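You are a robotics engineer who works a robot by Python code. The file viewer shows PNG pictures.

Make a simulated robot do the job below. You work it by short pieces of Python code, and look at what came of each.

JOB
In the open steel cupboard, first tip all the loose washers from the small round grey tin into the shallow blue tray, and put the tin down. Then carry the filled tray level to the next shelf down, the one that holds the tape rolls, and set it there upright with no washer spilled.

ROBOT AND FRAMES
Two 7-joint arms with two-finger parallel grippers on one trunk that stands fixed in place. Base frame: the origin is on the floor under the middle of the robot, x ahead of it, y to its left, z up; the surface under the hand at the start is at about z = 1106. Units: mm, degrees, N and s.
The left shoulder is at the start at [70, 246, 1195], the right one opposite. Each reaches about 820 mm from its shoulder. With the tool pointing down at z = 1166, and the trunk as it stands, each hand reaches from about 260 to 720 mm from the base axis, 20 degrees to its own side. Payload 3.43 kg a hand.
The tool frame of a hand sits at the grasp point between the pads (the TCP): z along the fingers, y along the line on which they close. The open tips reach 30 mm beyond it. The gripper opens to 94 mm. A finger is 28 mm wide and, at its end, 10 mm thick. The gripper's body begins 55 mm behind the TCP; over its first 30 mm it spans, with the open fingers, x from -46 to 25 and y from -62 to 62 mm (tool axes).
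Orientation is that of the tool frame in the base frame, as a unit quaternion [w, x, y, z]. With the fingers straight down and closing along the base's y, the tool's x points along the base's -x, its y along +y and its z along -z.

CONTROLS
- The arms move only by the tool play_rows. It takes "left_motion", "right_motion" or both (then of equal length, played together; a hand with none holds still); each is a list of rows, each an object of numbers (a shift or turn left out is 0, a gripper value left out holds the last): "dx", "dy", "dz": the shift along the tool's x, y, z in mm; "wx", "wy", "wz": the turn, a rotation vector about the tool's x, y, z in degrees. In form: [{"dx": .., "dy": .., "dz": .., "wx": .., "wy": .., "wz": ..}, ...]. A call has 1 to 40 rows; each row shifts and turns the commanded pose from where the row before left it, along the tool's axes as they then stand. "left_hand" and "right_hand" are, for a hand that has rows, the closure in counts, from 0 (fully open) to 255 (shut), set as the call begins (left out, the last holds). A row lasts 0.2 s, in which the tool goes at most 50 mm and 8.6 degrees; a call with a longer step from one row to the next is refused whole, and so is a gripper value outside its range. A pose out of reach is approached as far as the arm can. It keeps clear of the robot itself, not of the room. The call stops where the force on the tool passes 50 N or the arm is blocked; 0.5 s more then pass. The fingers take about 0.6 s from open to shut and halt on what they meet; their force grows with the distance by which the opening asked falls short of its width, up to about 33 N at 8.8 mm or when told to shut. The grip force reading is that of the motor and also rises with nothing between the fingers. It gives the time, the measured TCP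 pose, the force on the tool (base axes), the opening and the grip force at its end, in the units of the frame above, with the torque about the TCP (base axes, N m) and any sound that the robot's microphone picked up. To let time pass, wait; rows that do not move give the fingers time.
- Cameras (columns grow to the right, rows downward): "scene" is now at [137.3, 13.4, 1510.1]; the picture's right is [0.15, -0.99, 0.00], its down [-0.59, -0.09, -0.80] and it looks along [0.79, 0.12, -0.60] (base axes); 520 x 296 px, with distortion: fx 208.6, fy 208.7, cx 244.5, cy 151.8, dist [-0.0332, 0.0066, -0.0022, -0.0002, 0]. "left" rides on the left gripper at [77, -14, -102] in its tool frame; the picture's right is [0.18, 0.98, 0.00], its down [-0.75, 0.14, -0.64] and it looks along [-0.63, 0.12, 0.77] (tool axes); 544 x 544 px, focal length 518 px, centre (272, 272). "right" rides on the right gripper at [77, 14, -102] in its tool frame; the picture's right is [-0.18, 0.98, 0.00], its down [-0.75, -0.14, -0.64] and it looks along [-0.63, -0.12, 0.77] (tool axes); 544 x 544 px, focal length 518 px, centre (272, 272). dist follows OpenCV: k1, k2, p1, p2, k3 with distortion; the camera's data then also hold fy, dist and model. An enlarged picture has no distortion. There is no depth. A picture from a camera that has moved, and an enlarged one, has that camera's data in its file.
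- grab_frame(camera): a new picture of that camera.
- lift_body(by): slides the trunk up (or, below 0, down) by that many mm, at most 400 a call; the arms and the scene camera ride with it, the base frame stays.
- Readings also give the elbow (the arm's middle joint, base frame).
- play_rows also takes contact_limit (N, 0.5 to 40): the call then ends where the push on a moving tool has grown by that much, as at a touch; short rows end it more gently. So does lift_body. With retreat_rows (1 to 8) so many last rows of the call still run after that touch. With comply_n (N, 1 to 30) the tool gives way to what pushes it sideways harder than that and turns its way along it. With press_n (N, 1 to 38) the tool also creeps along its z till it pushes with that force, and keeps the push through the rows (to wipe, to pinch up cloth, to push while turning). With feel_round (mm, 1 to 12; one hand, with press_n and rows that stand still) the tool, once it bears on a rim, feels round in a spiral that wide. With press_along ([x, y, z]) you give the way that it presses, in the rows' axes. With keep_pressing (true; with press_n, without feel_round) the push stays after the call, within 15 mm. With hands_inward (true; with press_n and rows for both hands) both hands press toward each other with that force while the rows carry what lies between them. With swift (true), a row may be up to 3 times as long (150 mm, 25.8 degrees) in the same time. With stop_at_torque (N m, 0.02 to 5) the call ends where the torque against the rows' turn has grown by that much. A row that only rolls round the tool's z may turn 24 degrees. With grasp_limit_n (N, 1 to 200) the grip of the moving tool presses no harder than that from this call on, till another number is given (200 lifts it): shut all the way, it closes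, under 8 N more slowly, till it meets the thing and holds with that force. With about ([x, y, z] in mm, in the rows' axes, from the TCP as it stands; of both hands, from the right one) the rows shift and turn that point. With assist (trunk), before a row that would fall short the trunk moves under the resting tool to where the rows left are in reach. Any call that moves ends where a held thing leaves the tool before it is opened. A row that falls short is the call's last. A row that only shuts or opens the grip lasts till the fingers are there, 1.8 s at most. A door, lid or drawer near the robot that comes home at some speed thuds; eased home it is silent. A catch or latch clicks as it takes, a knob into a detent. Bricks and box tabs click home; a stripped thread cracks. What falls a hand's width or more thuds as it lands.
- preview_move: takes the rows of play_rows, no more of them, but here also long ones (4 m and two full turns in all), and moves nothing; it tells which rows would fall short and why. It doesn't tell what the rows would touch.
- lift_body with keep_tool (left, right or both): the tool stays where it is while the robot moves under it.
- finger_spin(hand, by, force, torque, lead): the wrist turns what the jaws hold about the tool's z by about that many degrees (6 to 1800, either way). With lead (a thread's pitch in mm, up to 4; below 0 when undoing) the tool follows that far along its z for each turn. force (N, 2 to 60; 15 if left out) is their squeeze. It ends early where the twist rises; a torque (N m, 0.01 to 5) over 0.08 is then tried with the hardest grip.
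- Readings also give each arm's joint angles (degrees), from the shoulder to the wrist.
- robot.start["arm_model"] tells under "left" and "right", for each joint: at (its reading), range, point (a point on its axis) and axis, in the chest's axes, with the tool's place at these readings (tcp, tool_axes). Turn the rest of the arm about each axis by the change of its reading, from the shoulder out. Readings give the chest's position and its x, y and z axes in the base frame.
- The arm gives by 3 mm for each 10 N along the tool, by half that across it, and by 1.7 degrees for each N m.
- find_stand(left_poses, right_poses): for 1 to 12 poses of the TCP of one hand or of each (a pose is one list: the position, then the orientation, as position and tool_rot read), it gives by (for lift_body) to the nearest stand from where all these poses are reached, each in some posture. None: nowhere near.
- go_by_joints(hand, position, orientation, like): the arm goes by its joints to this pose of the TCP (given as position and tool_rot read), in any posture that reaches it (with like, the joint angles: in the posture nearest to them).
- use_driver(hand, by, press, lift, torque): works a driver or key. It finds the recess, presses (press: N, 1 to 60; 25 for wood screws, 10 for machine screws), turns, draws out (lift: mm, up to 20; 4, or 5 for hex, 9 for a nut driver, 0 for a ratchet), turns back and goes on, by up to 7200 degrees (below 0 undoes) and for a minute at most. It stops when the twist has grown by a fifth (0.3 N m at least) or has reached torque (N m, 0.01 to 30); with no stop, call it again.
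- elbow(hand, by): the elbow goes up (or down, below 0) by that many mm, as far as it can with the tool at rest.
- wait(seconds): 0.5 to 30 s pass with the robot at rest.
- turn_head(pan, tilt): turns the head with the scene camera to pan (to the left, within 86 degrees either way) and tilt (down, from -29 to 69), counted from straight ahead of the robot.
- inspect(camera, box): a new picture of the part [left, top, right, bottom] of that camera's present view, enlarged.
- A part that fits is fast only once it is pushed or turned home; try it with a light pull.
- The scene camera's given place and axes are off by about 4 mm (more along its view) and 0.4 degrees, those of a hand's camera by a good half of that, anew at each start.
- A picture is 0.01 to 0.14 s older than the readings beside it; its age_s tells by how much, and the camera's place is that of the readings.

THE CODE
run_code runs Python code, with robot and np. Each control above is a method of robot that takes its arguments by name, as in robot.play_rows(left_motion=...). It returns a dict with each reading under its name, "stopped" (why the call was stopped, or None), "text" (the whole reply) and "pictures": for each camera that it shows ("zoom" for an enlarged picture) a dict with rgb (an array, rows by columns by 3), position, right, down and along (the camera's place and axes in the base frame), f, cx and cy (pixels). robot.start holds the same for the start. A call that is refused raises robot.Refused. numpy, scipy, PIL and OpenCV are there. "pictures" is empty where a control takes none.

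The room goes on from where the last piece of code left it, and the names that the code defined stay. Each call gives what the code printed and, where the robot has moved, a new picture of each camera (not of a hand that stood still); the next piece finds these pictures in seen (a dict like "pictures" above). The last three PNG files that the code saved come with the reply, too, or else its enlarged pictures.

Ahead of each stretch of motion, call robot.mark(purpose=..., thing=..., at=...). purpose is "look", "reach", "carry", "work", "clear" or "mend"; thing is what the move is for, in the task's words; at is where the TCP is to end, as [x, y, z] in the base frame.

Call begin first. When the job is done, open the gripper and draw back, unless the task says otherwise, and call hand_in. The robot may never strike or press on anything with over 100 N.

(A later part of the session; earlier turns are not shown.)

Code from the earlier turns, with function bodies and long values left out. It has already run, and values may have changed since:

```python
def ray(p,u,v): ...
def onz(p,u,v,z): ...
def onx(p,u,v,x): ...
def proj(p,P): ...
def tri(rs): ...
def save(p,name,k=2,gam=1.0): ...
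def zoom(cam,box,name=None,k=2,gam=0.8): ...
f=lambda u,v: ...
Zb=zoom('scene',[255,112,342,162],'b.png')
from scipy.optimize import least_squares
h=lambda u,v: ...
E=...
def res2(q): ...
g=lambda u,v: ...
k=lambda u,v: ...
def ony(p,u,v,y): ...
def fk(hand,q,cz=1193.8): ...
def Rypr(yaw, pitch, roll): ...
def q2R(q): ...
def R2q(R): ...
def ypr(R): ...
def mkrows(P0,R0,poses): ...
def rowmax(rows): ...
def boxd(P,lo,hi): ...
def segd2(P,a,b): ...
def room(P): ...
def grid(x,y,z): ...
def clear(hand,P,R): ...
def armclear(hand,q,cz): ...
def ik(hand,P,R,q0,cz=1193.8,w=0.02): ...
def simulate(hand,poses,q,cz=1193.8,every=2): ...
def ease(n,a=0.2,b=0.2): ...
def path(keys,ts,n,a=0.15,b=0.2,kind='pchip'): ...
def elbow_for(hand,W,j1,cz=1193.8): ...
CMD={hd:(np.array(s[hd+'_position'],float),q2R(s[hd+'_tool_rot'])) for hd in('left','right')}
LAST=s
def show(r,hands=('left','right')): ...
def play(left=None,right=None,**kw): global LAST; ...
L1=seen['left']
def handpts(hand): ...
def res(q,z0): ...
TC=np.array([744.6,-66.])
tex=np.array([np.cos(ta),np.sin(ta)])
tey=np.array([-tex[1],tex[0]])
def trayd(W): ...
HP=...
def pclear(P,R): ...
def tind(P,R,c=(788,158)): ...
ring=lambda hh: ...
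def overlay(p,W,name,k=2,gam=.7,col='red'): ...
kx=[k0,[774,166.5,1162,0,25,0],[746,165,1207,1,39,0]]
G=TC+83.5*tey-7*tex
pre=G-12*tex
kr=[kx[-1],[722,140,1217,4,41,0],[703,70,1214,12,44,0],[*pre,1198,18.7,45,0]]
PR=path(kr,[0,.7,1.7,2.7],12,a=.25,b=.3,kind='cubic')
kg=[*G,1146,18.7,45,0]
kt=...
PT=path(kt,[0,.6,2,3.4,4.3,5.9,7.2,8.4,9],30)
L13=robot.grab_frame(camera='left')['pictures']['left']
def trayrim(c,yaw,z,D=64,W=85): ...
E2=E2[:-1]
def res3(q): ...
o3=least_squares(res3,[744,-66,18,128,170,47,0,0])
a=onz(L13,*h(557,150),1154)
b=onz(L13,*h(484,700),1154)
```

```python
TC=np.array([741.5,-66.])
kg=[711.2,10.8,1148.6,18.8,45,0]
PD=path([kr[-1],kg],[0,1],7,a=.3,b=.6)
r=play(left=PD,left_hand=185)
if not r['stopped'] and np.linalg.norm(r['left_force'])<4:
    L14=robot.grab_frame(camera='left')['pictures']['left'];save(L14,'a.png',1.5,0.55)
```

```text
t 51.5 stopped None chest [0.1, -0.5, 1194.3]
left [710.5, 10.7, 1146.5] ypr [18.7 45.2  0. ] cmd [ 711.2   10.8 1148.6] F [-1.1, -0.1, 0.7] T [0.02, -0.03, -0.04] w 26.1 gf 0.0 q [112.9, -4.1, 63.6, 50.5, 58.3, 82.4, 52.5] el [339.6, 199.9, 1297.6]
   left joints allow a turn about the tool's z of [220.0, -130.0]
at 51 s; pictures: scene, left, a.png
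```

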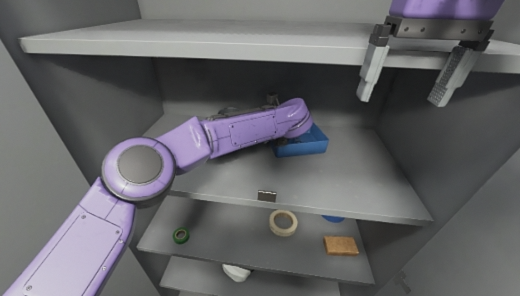

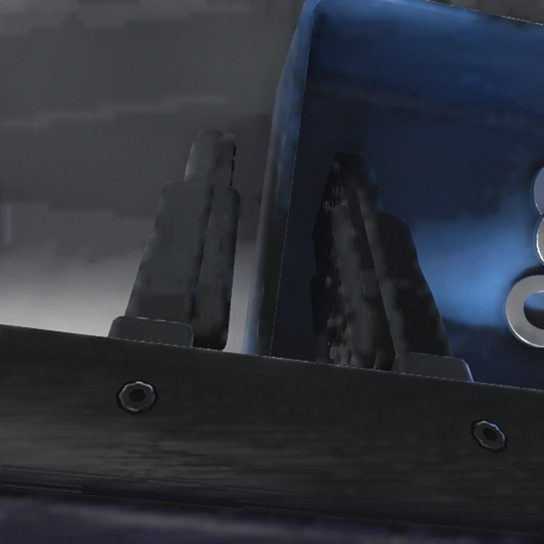

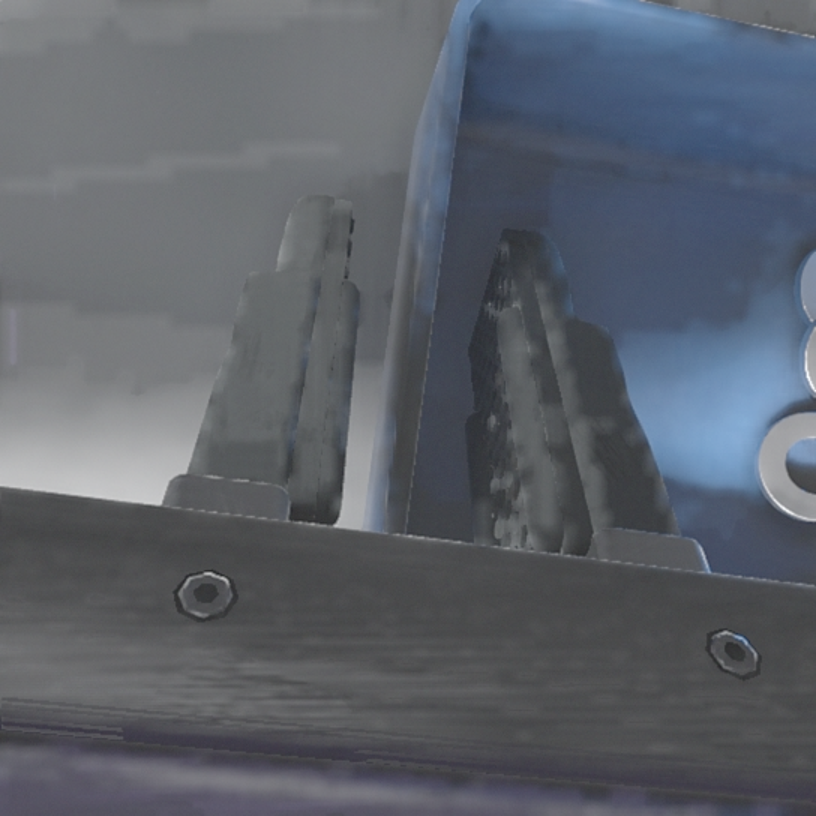

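```python
r=play(left=[CMD['left']]*4,left_hand=255)
TG=(np.array(r['left_position']),q2R(r['left_tool_rot']));CG=CMD['left']
L15=robot.grab_frame(camera='left')['pictures']['left'];save(L15,'a.png',1.5,0.55)
Rg=zoom('right',[300,150,520,370]);Sg=zoom('scene',[255,112,342,162])
if r['left_finger_force']>25:
    robot.mark(purpose='carry',thing='filled blue tray',at=[572,210,797])
    k1=list(kg);k1[2]+=14
    PU=path([kg,k1],[0,1],5,a=.4,b=.4)
    r=play(left=PU+[PU[-1]]*2,contact_limit=12)
    L16=robot.grab_frame(camera='left')['pictures']['left'];save(np.hstack([L15['rgb'],L16['rgb']]),'a.png',1.2,0.55)
    Rl=zoom('right',[300,150,520,370]);Sl=zoom('scene',[255,112,342,162])
    save(np.hstack([Rg['rgb'],Rl['rgb']]),'b.png',1.2,0.7);save(np.vstack([Sg['rgb'],Sl['rgb']]),'c.png',2,0.7)
```

```text
t 52.6 stopped None chest [-0.0, -0.5, 1194.3]
left [710.6, 10.4, 1146.5] ypr [18.8 45.2 -0.1] cmd [ 711.2   10.8 1148.6] F [0.1, -0.2, -0.1] T [0.02, 0.03, -0.06] w 6.6 gf 33.1 q [112.8, -4.5, 63.5, 49.9, 58.3, 82.8, 52.5] el [340.4, 199.7, 1293.3]
   left joints allow a turn about the tool's z of [220.0, -130.0]
t 54.2 stopped None chest [0.3, -0.5, 1194.3]
left [711.3, 11.5, 1161.0] ypr [19.3 45.3  0.4] cmd [ 711.2   10.8 1162.6] F [-0.8, -0.1, -1.6] T [0.12, 0.06, 0.0] w 6.6 gf 33.2 q [113.8, -5.2, 63.9, 48.2, 59.1, 84.0, 50.2] el [338.2, 193.6, 1298.6]
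   left joints allow a turn about the tool's z of [220.0, -130.0]
at 54 s; pictures: scene, left, a.png, b.png, c.png
```

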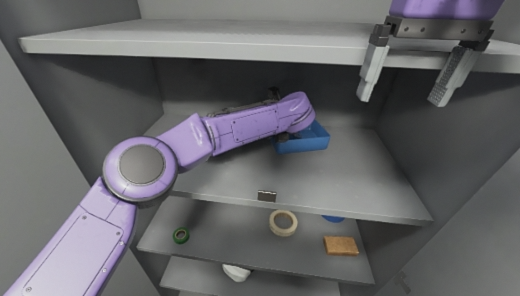

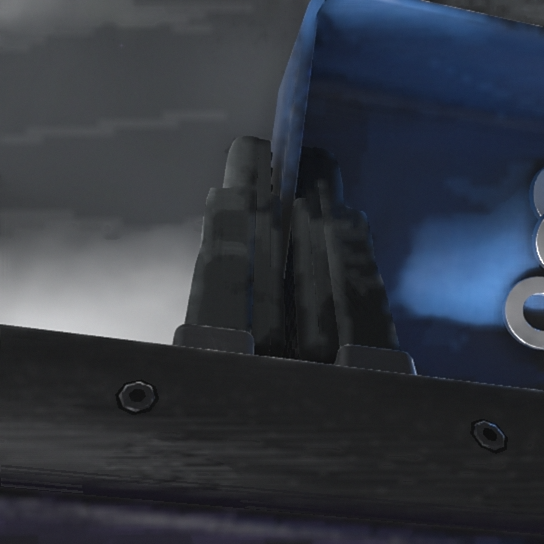

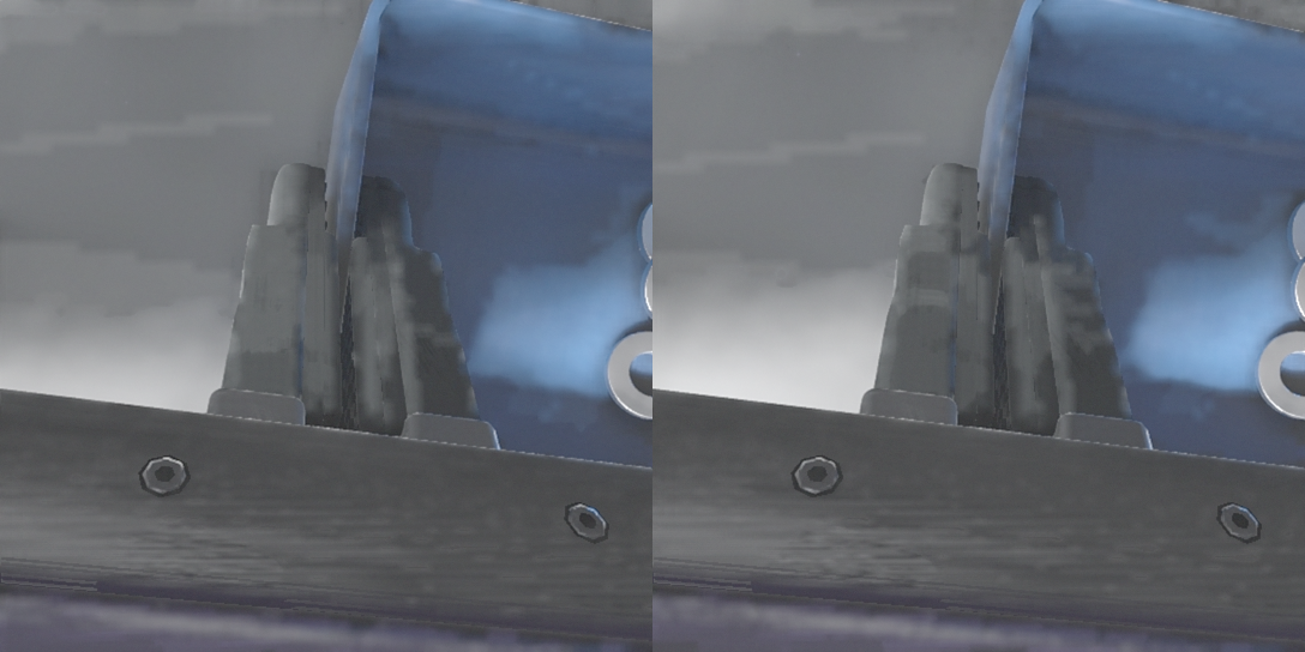

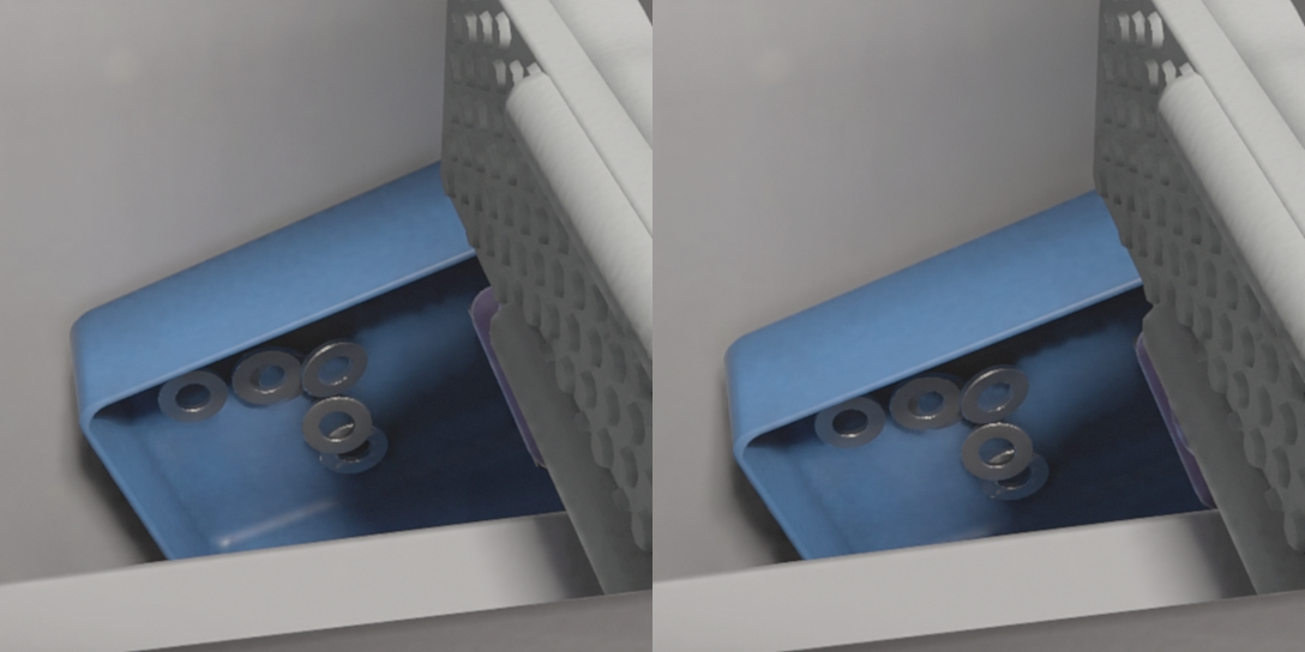

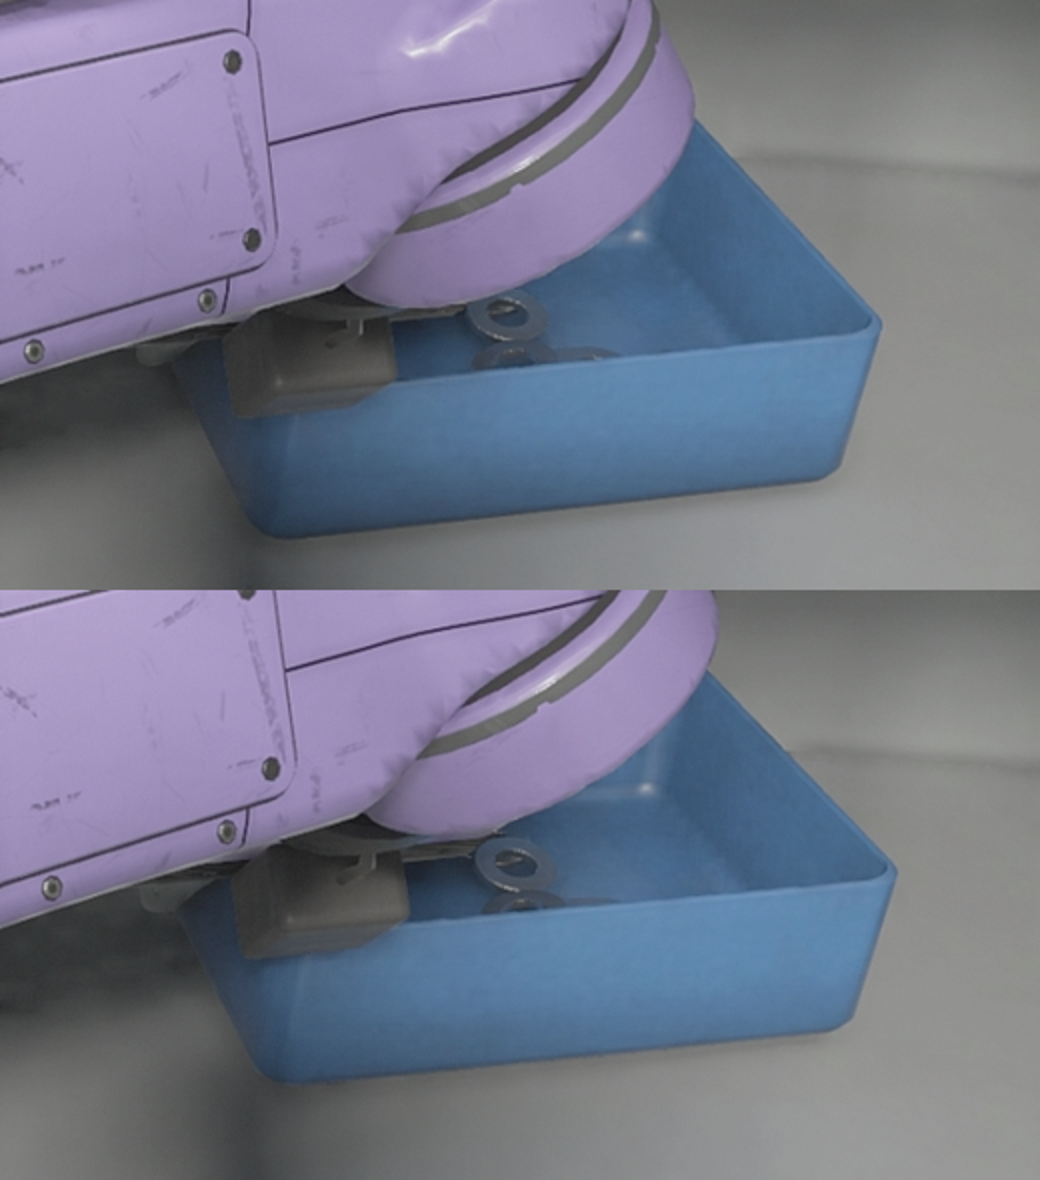

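```python
TRAY=(np.vstack([trayrim(TC,18.8,z,62.5,85) for z in(1106,1130,1155)])-TG[0])@TG[1]
def tclear(P,R):
    W=P+TRAY@R.T;D=room(W)
    for n,c,rr,zt in[('mask',(667,-65),60,800),('green',(546,324),35,780),('tin',(800,166),46,1176)]:
        zb=756 if zt<1000 else 1106
        d=np.c_[np.hypot(W[:,0]-c[0],W[:,1]-c[1])-rr,np.maximum(W[:,2]-zt,zb-W[:,2])];D[n]=np.linalg.norm(np.maximum(d,0),axis=1)
    n=min(D,key=lambda n:D[n].min());return n,round(float(D[n].min()))
ko=[k1,[685,11,1196,16.5,45,0],[560,15,1205,5,45,0],[440,19,1203,-5,45,0],[384,20,1165,-8,45,0]]
PO=path(ko,[0,.5,1.75,2.95,3.7],24,a=.25,b=.25)
print(rowmax(mkrows(*CMD['left'],PO)));print([tclear(*p) for p in PO]);print([clear('left',*p) for p in PO])
t=robot.preview_move(left_motion=mkrows(*CMD['left'],PO))['text'];print(t)
if t.startswith('every row') and min(tclear(*p)[1] for p in PO[2:])>=18:
    r=play(left=PO)
    Sl=zoom('scene',[210,150,400,296],'a.png');Rl=robot.grab_frame(camera='right')['pictures']['right'];save(Rl,'b.png',1.5,.7)
```

```text
(np.float64(22.9), np.float64(2.1))
[('mid', 17), ('mid', 22), ('mid', 29), ('mid', 38), ('mid', 47), ('mid', 51), ('mid', 53), ('mid', 55), ('catch', 49), ('catch', 31), ('catch', 23), ('catch', 23), ('catch', 23), ('catch', 23), ('catch', 23), ('catch', 22), ('catch', 22), ('catch', 20), ('catch', 12), ('catch', 9), ('catch', 17), ('catch', 22), ('catch', 26), ('catch', 27)]
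[('mid', 27), ('mid', 31), ('mid', 39), ('mid', 48), ('up', 42), ('up', 38), ('up', 36), ('up', 34), ('up', 32), ('up', 33), ('up', 39), ('up', 50), ('catch', 51), ('catch', 43), ('catch', 42), ('catch', 42), ('catch', 48), ('catch', 59), ('catch', 61), ('catch', 61), ('catch', 63), ('catch', 65), ('catch', 67), ('catch', 68)]
every row is in reach
at 54 s; pictures: scene
```

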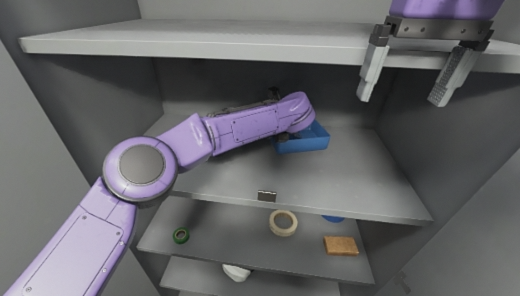

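```python
ko=[k1,[685,11,1196,16.5,45,0],[560,15,1207,5,45,0],[415,19,1205,-6,45,0],[382,20,1182,-8,45,0]]
PO=path(ko,[0,.5,1.75,3.2,3.65],24,a=.25,b=.25)
print([tclear(*p)[1] for p in PO],[clear('left',*p)[1] for p in PO])
t=robot.preview_move(left_motion=mkrows(*CMD['left'],PO))['text'];print(t)
if t.startswith('every row') and min(tclear(*p)[1] for p in PO[2:])>=18:
    r=play(left=PO)
    Sl=zoom('scene',[210,150,400,296],'a.png');Rl=robot.grab_frame(camera='right')['pictures']['right'];save(Rl,'b.png',1.5,.7)
```

```text
[17, 21, 29, 38, 47, 51, 54, 56, 51, 33, 25, 25, 25, 25, 25, 25, 25, 24, 23, 21, 22, 25, 28, 29] [27, 31, 38, 48, 42, 38, 35, 32, 31, 31, 37, 46, 51, 45, 45, 44, 49, 61, 70, 72, 72, 73, 74, 74]
every row is in reach
t 59.6 stopped None chest [0.2, -0.4, 1194.3]
left [381.9, 18.4, 1179.7] ypr [-8.2 44.9 -0.2] cmd [ 382.   20. 1182.] F [0.0, 0.0, -1.5] T [0.16, 0.0, 0.01] w 6.6 gf 33.3 q [138.9, 29.7, 79.0, 134.3, 58.1, 90.0, 72.7] el [250.3, 364.9, 1390.4]
   left joints allow a turn about the tool's z of [250.0, -160.0]
at 60 s; pictures: scene, left, a.png, b.png
```

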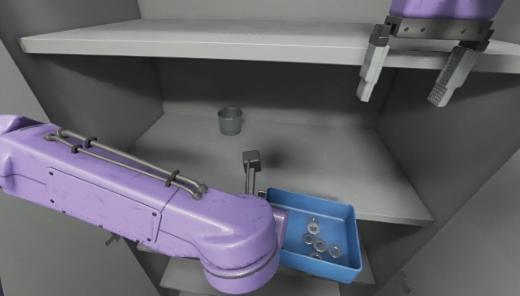

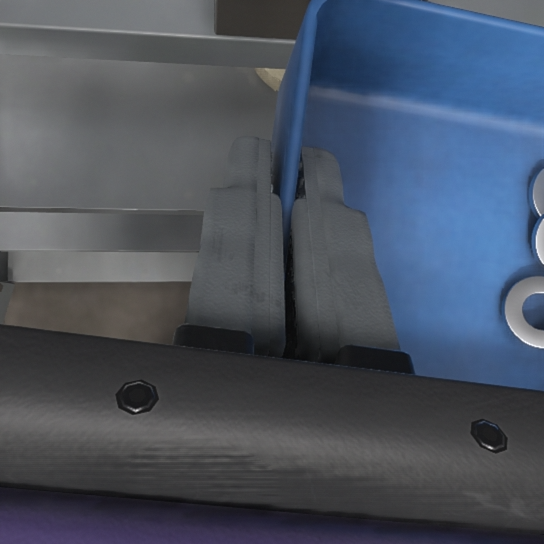

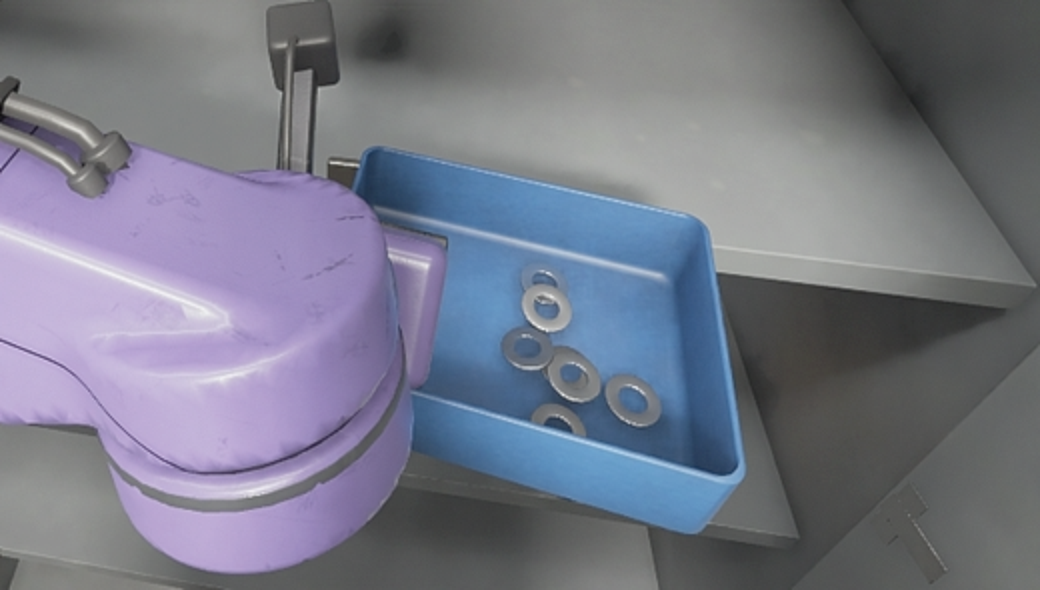

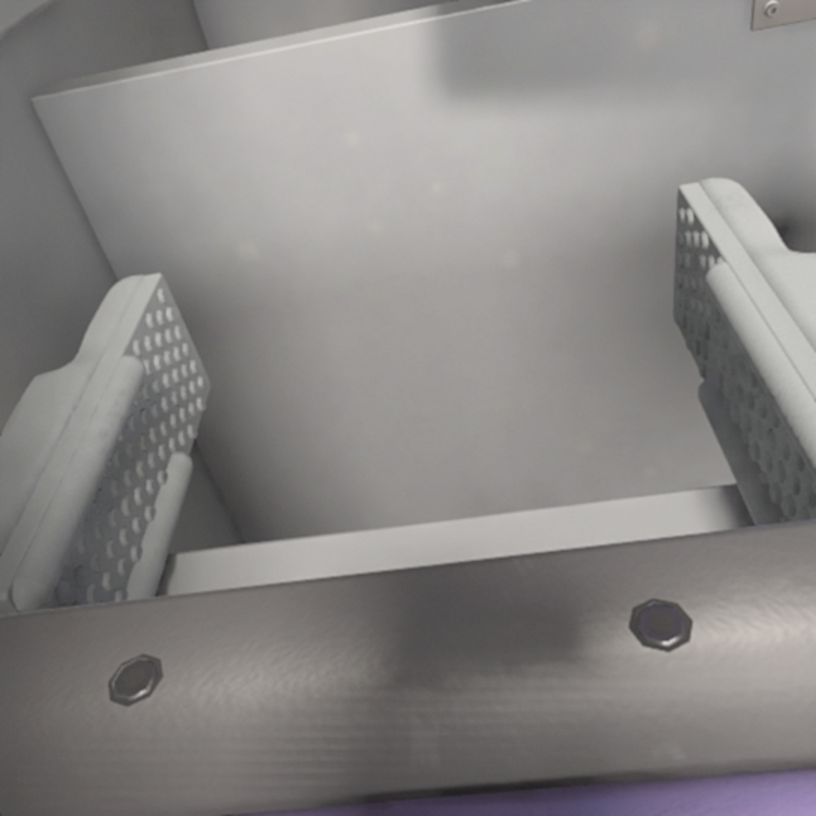

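```python
L17=seen['left']
print('mid edge',onz(L17,20,25,1106),onz(L17,200,34,1106))
print('low edge',onz(L17,20,208,756),onz(L17,190,210,756))
kd=[ko[-1],[382,22,1080,-9,45,0],[385,45,960,-9,45,0],[425,125,862,-6,45,0],[520,192,828,-1.5,45,0],[576,210,815,0,45,0]]
PDn=path(kd,[0,1,2.2,3.55,4.75,5.35],36,a=.2,b=.25)
print(rowmax(mkrows(*CMD['left'],PDn)));print([tclear(*p) for p in PDn]);print([clear('left',*p) for p in PDn])
q=simulate('left',PDn,LAST['left_joint angles'],every=3)
print(robot.preview_move(left_motion=mkrows(*CMD['left'],PDn))['text'])
Sm=zoom('scene',[130,90,400,200],'a.png',2.4,.6)
```

```text
mid edge [ 475.5  104.9 1106. ] [ 476.5   36.7 1106. ]
low edge [474.1 220.  756. ] [475.2  48.7 756. ]
(np.float64(20.9), np.float64(0.8))
[('catch', 29), ('catch', 29), ('catch', 29), ('catch', 29), ('catch', 29), ('mid', 29), ('mid', 29), ('mid', 29), ('mid', 29), ('mid', 34), ('mid', 48), ('mid', 65), ('mid', 82), ('mid', 100), ('mid', 116), ('mid', 132), ('low', 134), ('low', 117), ('low', 102), ('low', 88), ('low', 76), ('low', 66), ('low', 59), ('low', 53), ('low', 47), ('low', 42), ('low', 38), ('low', 33), ('low', 29), ('low', 26), ('low', 24), ('low', 22), ('low', 20), ('low', 19), ('low', 18), ('low', 18)]
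[('catch', 74), ('catch', 72), ('catch', 70), ('catch', 68), ('mid', 64), ('mid', 59), ('mid', 56), ('mid', 56), ('mid', 59), ('mid', 68), ('mid', 80), ('catch', 85), ('catch', 83), ('mid', 82), ('mid', 80), ('mid', 78), ('mid', 76), ('mid', 74), ('mid', 73), ('mid', 73), ('mid', 74), ('mid', 75), ('low', 74), ('low', 64), ('low', 57), ('low', 52), ('low', 47), ('low', 43), ('low', 39), ('low', 36), ('low', 33), ('low', 31), ('low', 30), ('low', 29), ('low', 28), ('low', 28)]
0 [ 382.   20. 1181.] [139.  30.  79. 134.  58.  90.  72.] el [ 249.  366. 1390.] 0.0 ('catch', 74) ('Ld', 108)
3 [ 382.   20. 1160.] [137.  29.  77. 136.  55.  89.  76.] el [ 256.  363. 1386.] 0.0 ('catch', 68) ('Ld', 110)
6 [ 382.   21. 1115.] [134.  27.  72. 139.  47.  87.  83.] el [ 273.  353. 1374.] 0.0 ('mid', 56) ('Ld', 115)
9 [ 382.   24. 1057.] [128.  23.  65. 141.  36.  86.  92.] el [ 297.  334. 1355.] 0.0 ('mid', 68) ('Ld', 127)
12 [383.  34. 997.] [122.  19.  56. 141.  23.  86. 100.] el [ 318.  318. 1329.] 0.0 ('catch', 83) ('up', 135)
15 [387.  51. 945.] [116.  17.  47. 139.  11.  85. 105.] el [ 333.  312. 1301.] 0.0 ('mid', 78) ('mid', 134)
18 [401.  85. 898.] [111.  20.  38. 136.   1.  82. 110.] el [ 339.  326. 1273.] 0.0 ('mid', 73) ('mid', 110)
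21 [424. 124. 863.] [108.  24.  32. 131.  -5.  77. 112.] el [ 336.  351. 1253.] 0.0 ('mid', 75) ('mid', 94)
24 [462. 159. 844.] [107.  29.  29. 125.  -6.  69. 113.] el [ 328.  374. 1244.] 0.0 ('low', 57) ('mid', 80)
27 [513. 189. 830.] [105.  31.  29. 115.  -2.  59. 114.] el [ 323.  385. 1234.] 0.0 ('low', 43) ('mid', 56)
30 [550. 203. 820.] [103.  31.  31. 107.   1.  53. 114.] el [ 326.  382. 1225.] 0.0 ('low', 33) ('mid', 35)
33 [572. 209. 816.] [101.  30.  31. 102.   4.  49. 113.] el [ 329.  378. 1219.] 0.0 ('low', 29) ('mid', 22)
35 [576. 210. 815.] [101.  30.  31. 101.   4.  48. 113.] el [ 330.  377. 1218.] 0.0 ('low', 28) ('mid', 20)
every row is in reach
at 60 s; pictures: scene, a.png
```

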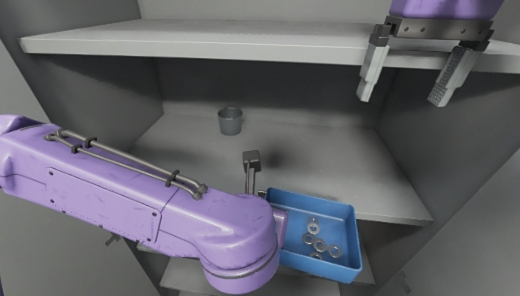

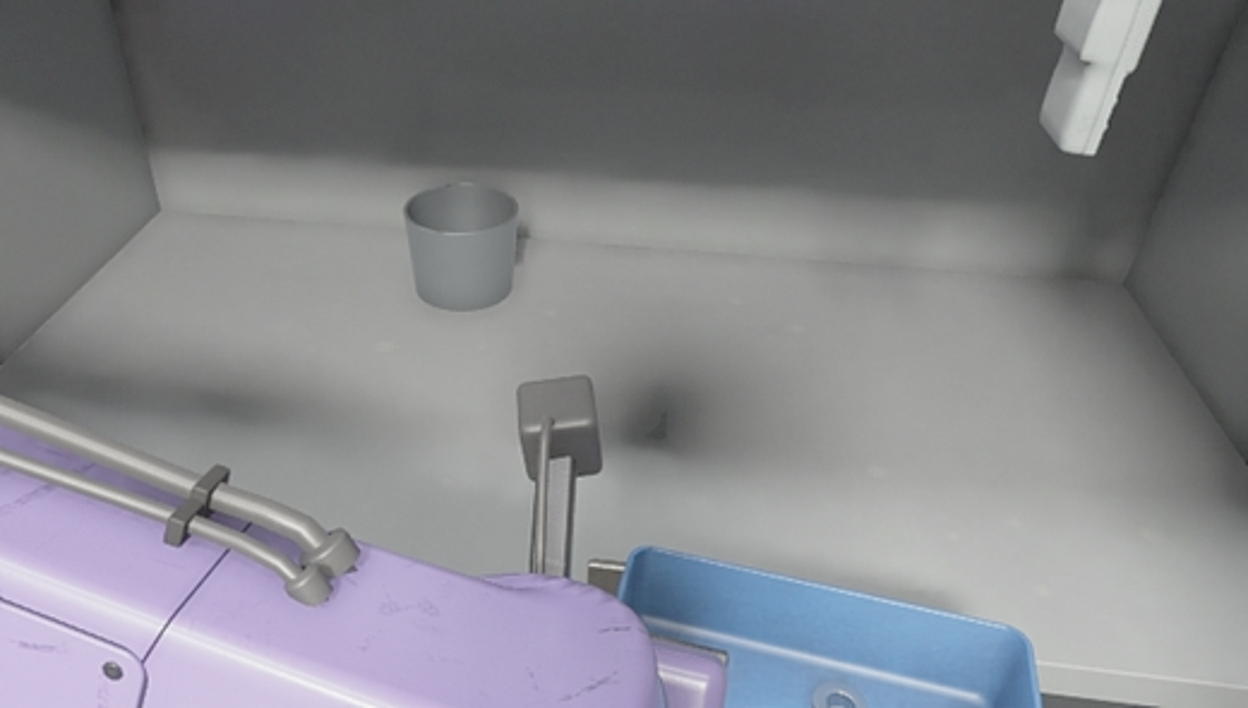

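```python
kd=[ko[-1],[381,22,1080,-9,45,0],[384,45,960,-9,45,0],[420,125,865,-6,45,0],[510,190,832,-1.5,45,0],[564,207,815,0,45,0]]
PDn=path(kd,[0,1,2.2,3.55,4.7,5.3],34,a=.2,b=.25)
print(min(tclear(*p)[1] for p in PDn),min(clear('left',*p)[1] for p in PDn))
t=robot.preview_move(left_motion=mkrows(*CMD['left'],PDn))['text'];print(t)
if t.startswith('every row'):
    robot.mark(purpose='carry',thing='filled blue tray',at=[564,207,797])
    r=play(left=PDn);show(r,['right'])
    Sl=zoom('scene',[130,175,390,296],'a.png')
```

```text
18 28
every row is in reach
t 66.8 stopped None chest [0.3, -0.4, 1194.5]
left [564.0, 206.8, 814.6] ypr [ 0.2 45.   0.4] cmd [564. 207. 815.] F [0.0, 0.5, -2.3] T [0.1, 0.0, 0.0] w 6.6 gf 32.7 q [101.9, 28.6, 29.6, 102.7, 2.8, 50.3, 115.8] el [331.7, 373.7, 1223.0]
   left joints allow a turn about the tool's z of [130.0, -150.0]
t 66.8 stopped None chest [0.3, -0.4, 1194.5]
code38:8: UserWarning: Gimbal lock detected. Setting third angle to zero since it is not possible to uniquely determine all angles.
  r=play(left=PDn);show(r,['right'])
right [458.7, -169.8, 1415.6] ypr [-180.   90.    0.] cmd [ 459.4 -169.6 1415.9] F [-0.3, -0.2, 0.0] T [0.01, -0.01, 0.01] w 93.9 gf 0.1 q [165.7, 6.0, 25.0, 59.7, 113.6, 140.6, 144.7] el [170.4, -263.8, 1471.3]
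   left joints allow a turn about the tool's z of [130.0, -150.0]
at 67 s; pictures: scene, left, a.png
```

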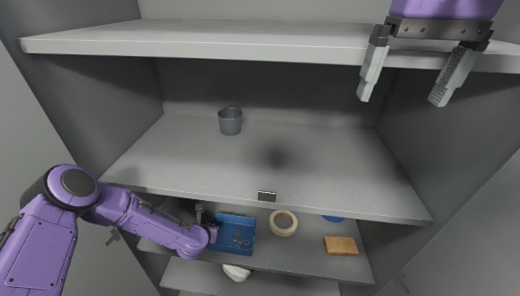

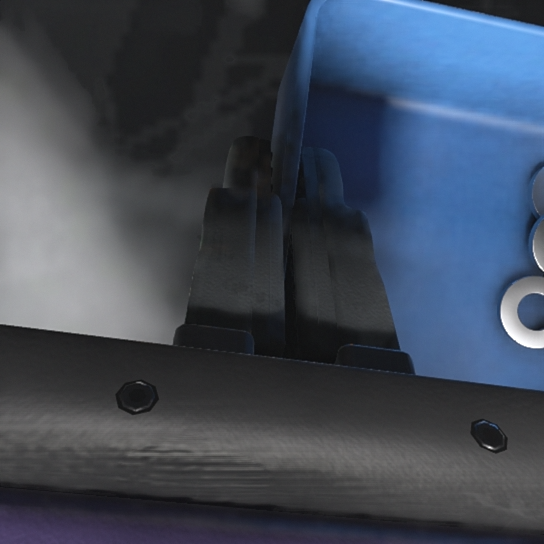

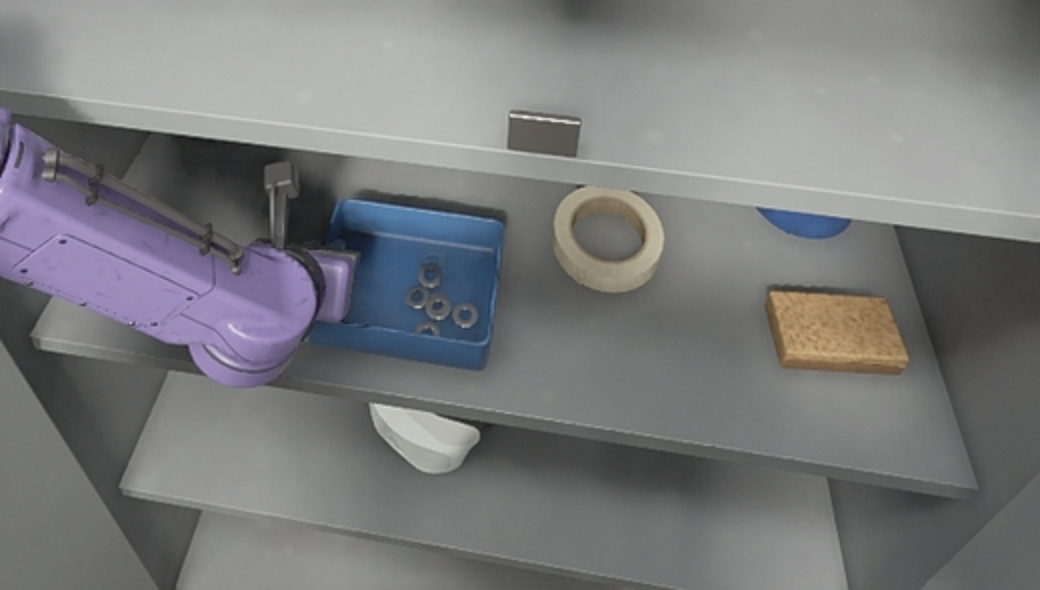

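```python
R_=CMD['left'][1]
zs=[812,808,804.5,802,800,798.5,797,795.5,794,792.5,791,789.5,788]
r=play(left=[(np.array([564,207,z],float),R_) for z in zs],contact_limit=4)
Sl=zoom('scene',[170,195,300,269],'a.png')
```

```text
t 68.7 stopped stopped in row 7 (left hand): the force on the tool changed by as much as was asked; the commanded pose now lies on the row's line, as far along as the tool got chest [0.4, -0.2, 1194.4]
left [563.7, 206.2, 800.2] ypr [ 0.  45.2  0. ] cmd [563.7 206.2 800.2] F [-0.6, -0.2, -0.8] T [0.03, 0.05, 0.02] w 6.6 gf 32.9 q [99.2, 28.2, 30.3, 100.7, 1.3, 50.2, 116.7] el [331.4, 368.5, 1209.6]
   left joints allow a turn about the tool's z of [130.0, -140.0]
   stopped in row 7 (left hand) the force on the tool changed by as much as was asked; the commanded pose now lies on the row's line, as far along as the tool got
at 69 s; pictures: scene, left, a.png
```

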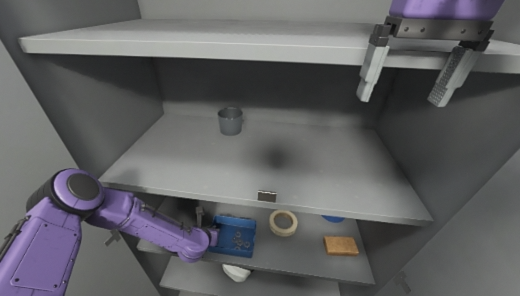

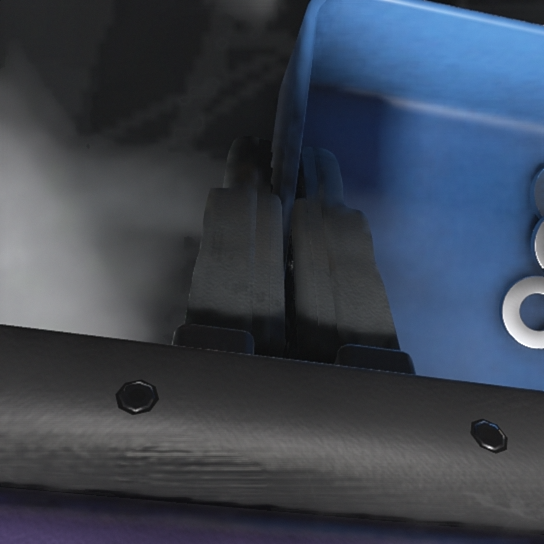

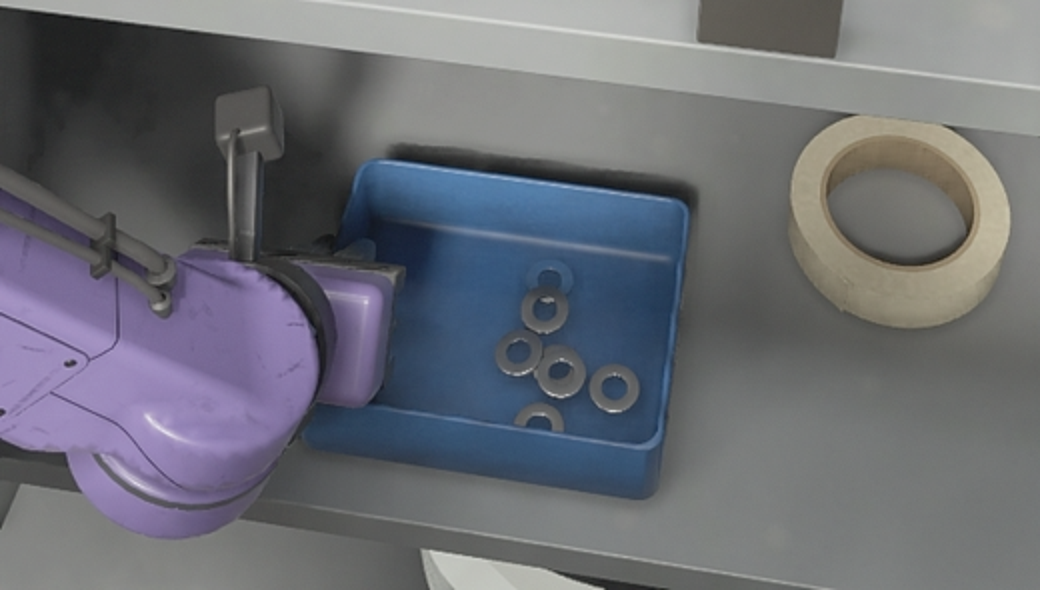

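```python
k0=[564,207,799.5,0,45,0];CMD['left']=(np.array(k0[:3],float),Rypr(*k0[3:]))
kx=[k0,[532,205,855,0,45,0],[425,130,885,-4,45,0]]
PX=path(kx,[0,1,2.5],13,a=.3,b=.3)
def td(P,R):
    W=P+HP@R.T;Q=W-[570,123.5,759.5]
    return round(float(np.min([boxd(Q,[-63,-86,0],[-58,86,49]),boxd(Q,[58,-86,0],[63,86,49]),boxd(Q,[-63,81,0],[63,86,49]),boxd(Q,[-63,-86,0],[63,-81,49])])))
print([td(*p) for p in PX])
t=robot.preview_move(left_motion=mkrows(*CMD['left'],PX))['text'];print(t)
if t.startswith('every row') and min(td(*p) for p in PX)>=8:
    robot.mark(purpose='clear',thing='filled blue tray',at=kx[-1][:3])
    r=play(left=[CMD['left']]*4+PX,left_hand=0)
    Sl=zoom('scene',[130,175,390,296],'a.png');Sl2=zoom('scene',[190,200,280,260],'b.png')
    save(robot.grab_frame(camera='left')['pictures']['left'],'c.png',1.4,.6)
```

```text
[11, 17, 25, 30, 32, 32, 29, 34, 46, 59, 71, 77, 79]
every row is in reach
t 73.0 stopped None chest [-0.2, 0.4, 1195.2]
left [424.3, 128.7, 884.7] ypr [-4.1 44.9 -0. ] cmd [425. 130. 885.] F [0.8, 0.2, -0.2] T [0.04, 0.01, 0.0] w 94.0 gf 0.0 q [113.1, 23.5, 31.7, 133.9, -0.9, 77.0, 113.8] el [331.5, 346.3, 1278.3]
   left joints allow a turn about the tool's z of [100.0, -160.0]
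at 73 s; pictures: scene, left, a.png, b.png, c.png
```

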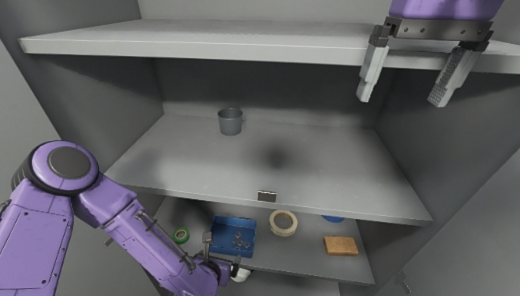

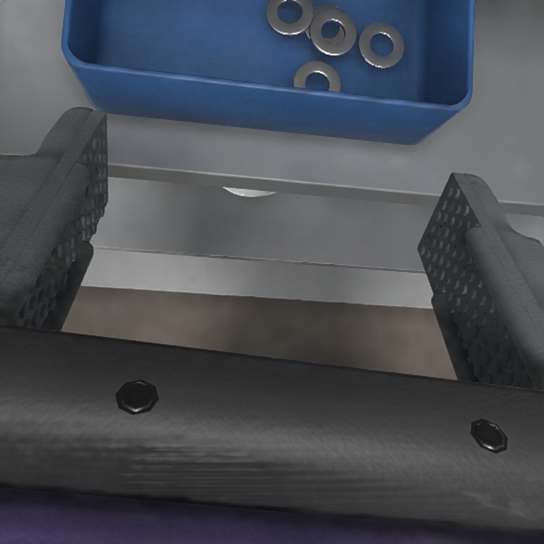

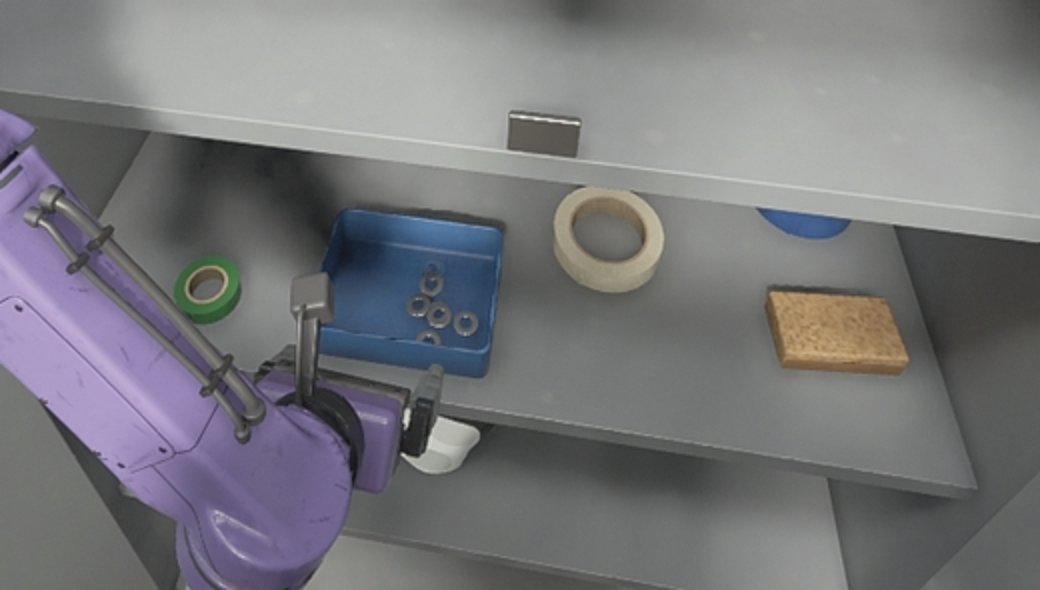

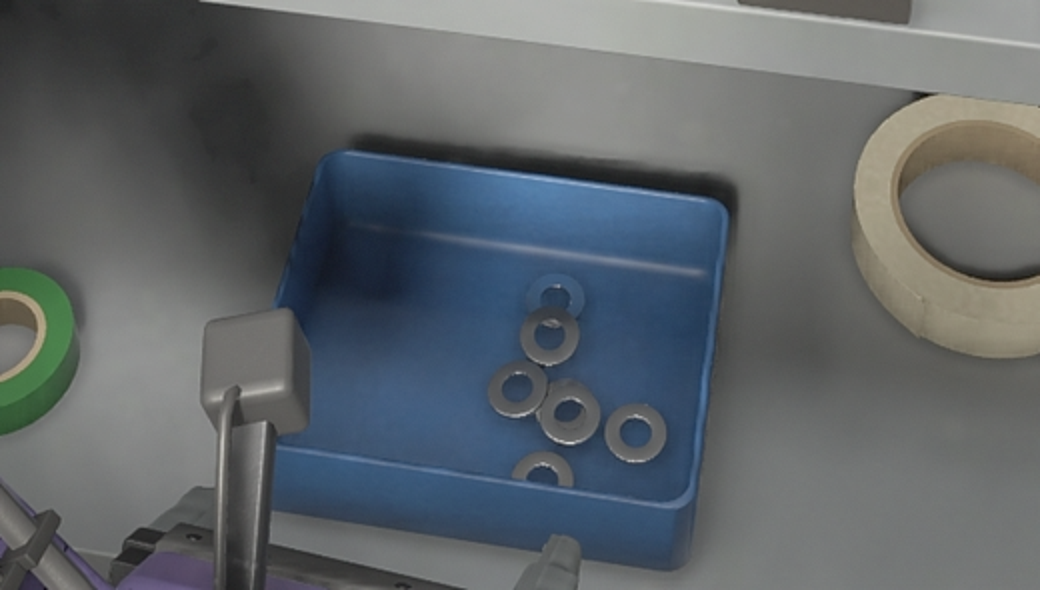

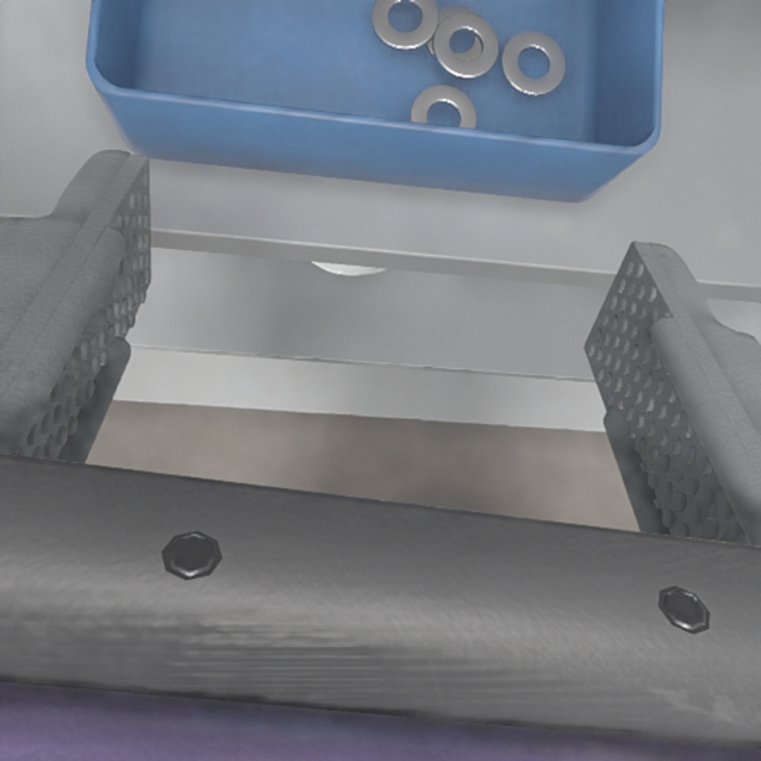

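Request:
hand_in()

```text
Handed in.
```

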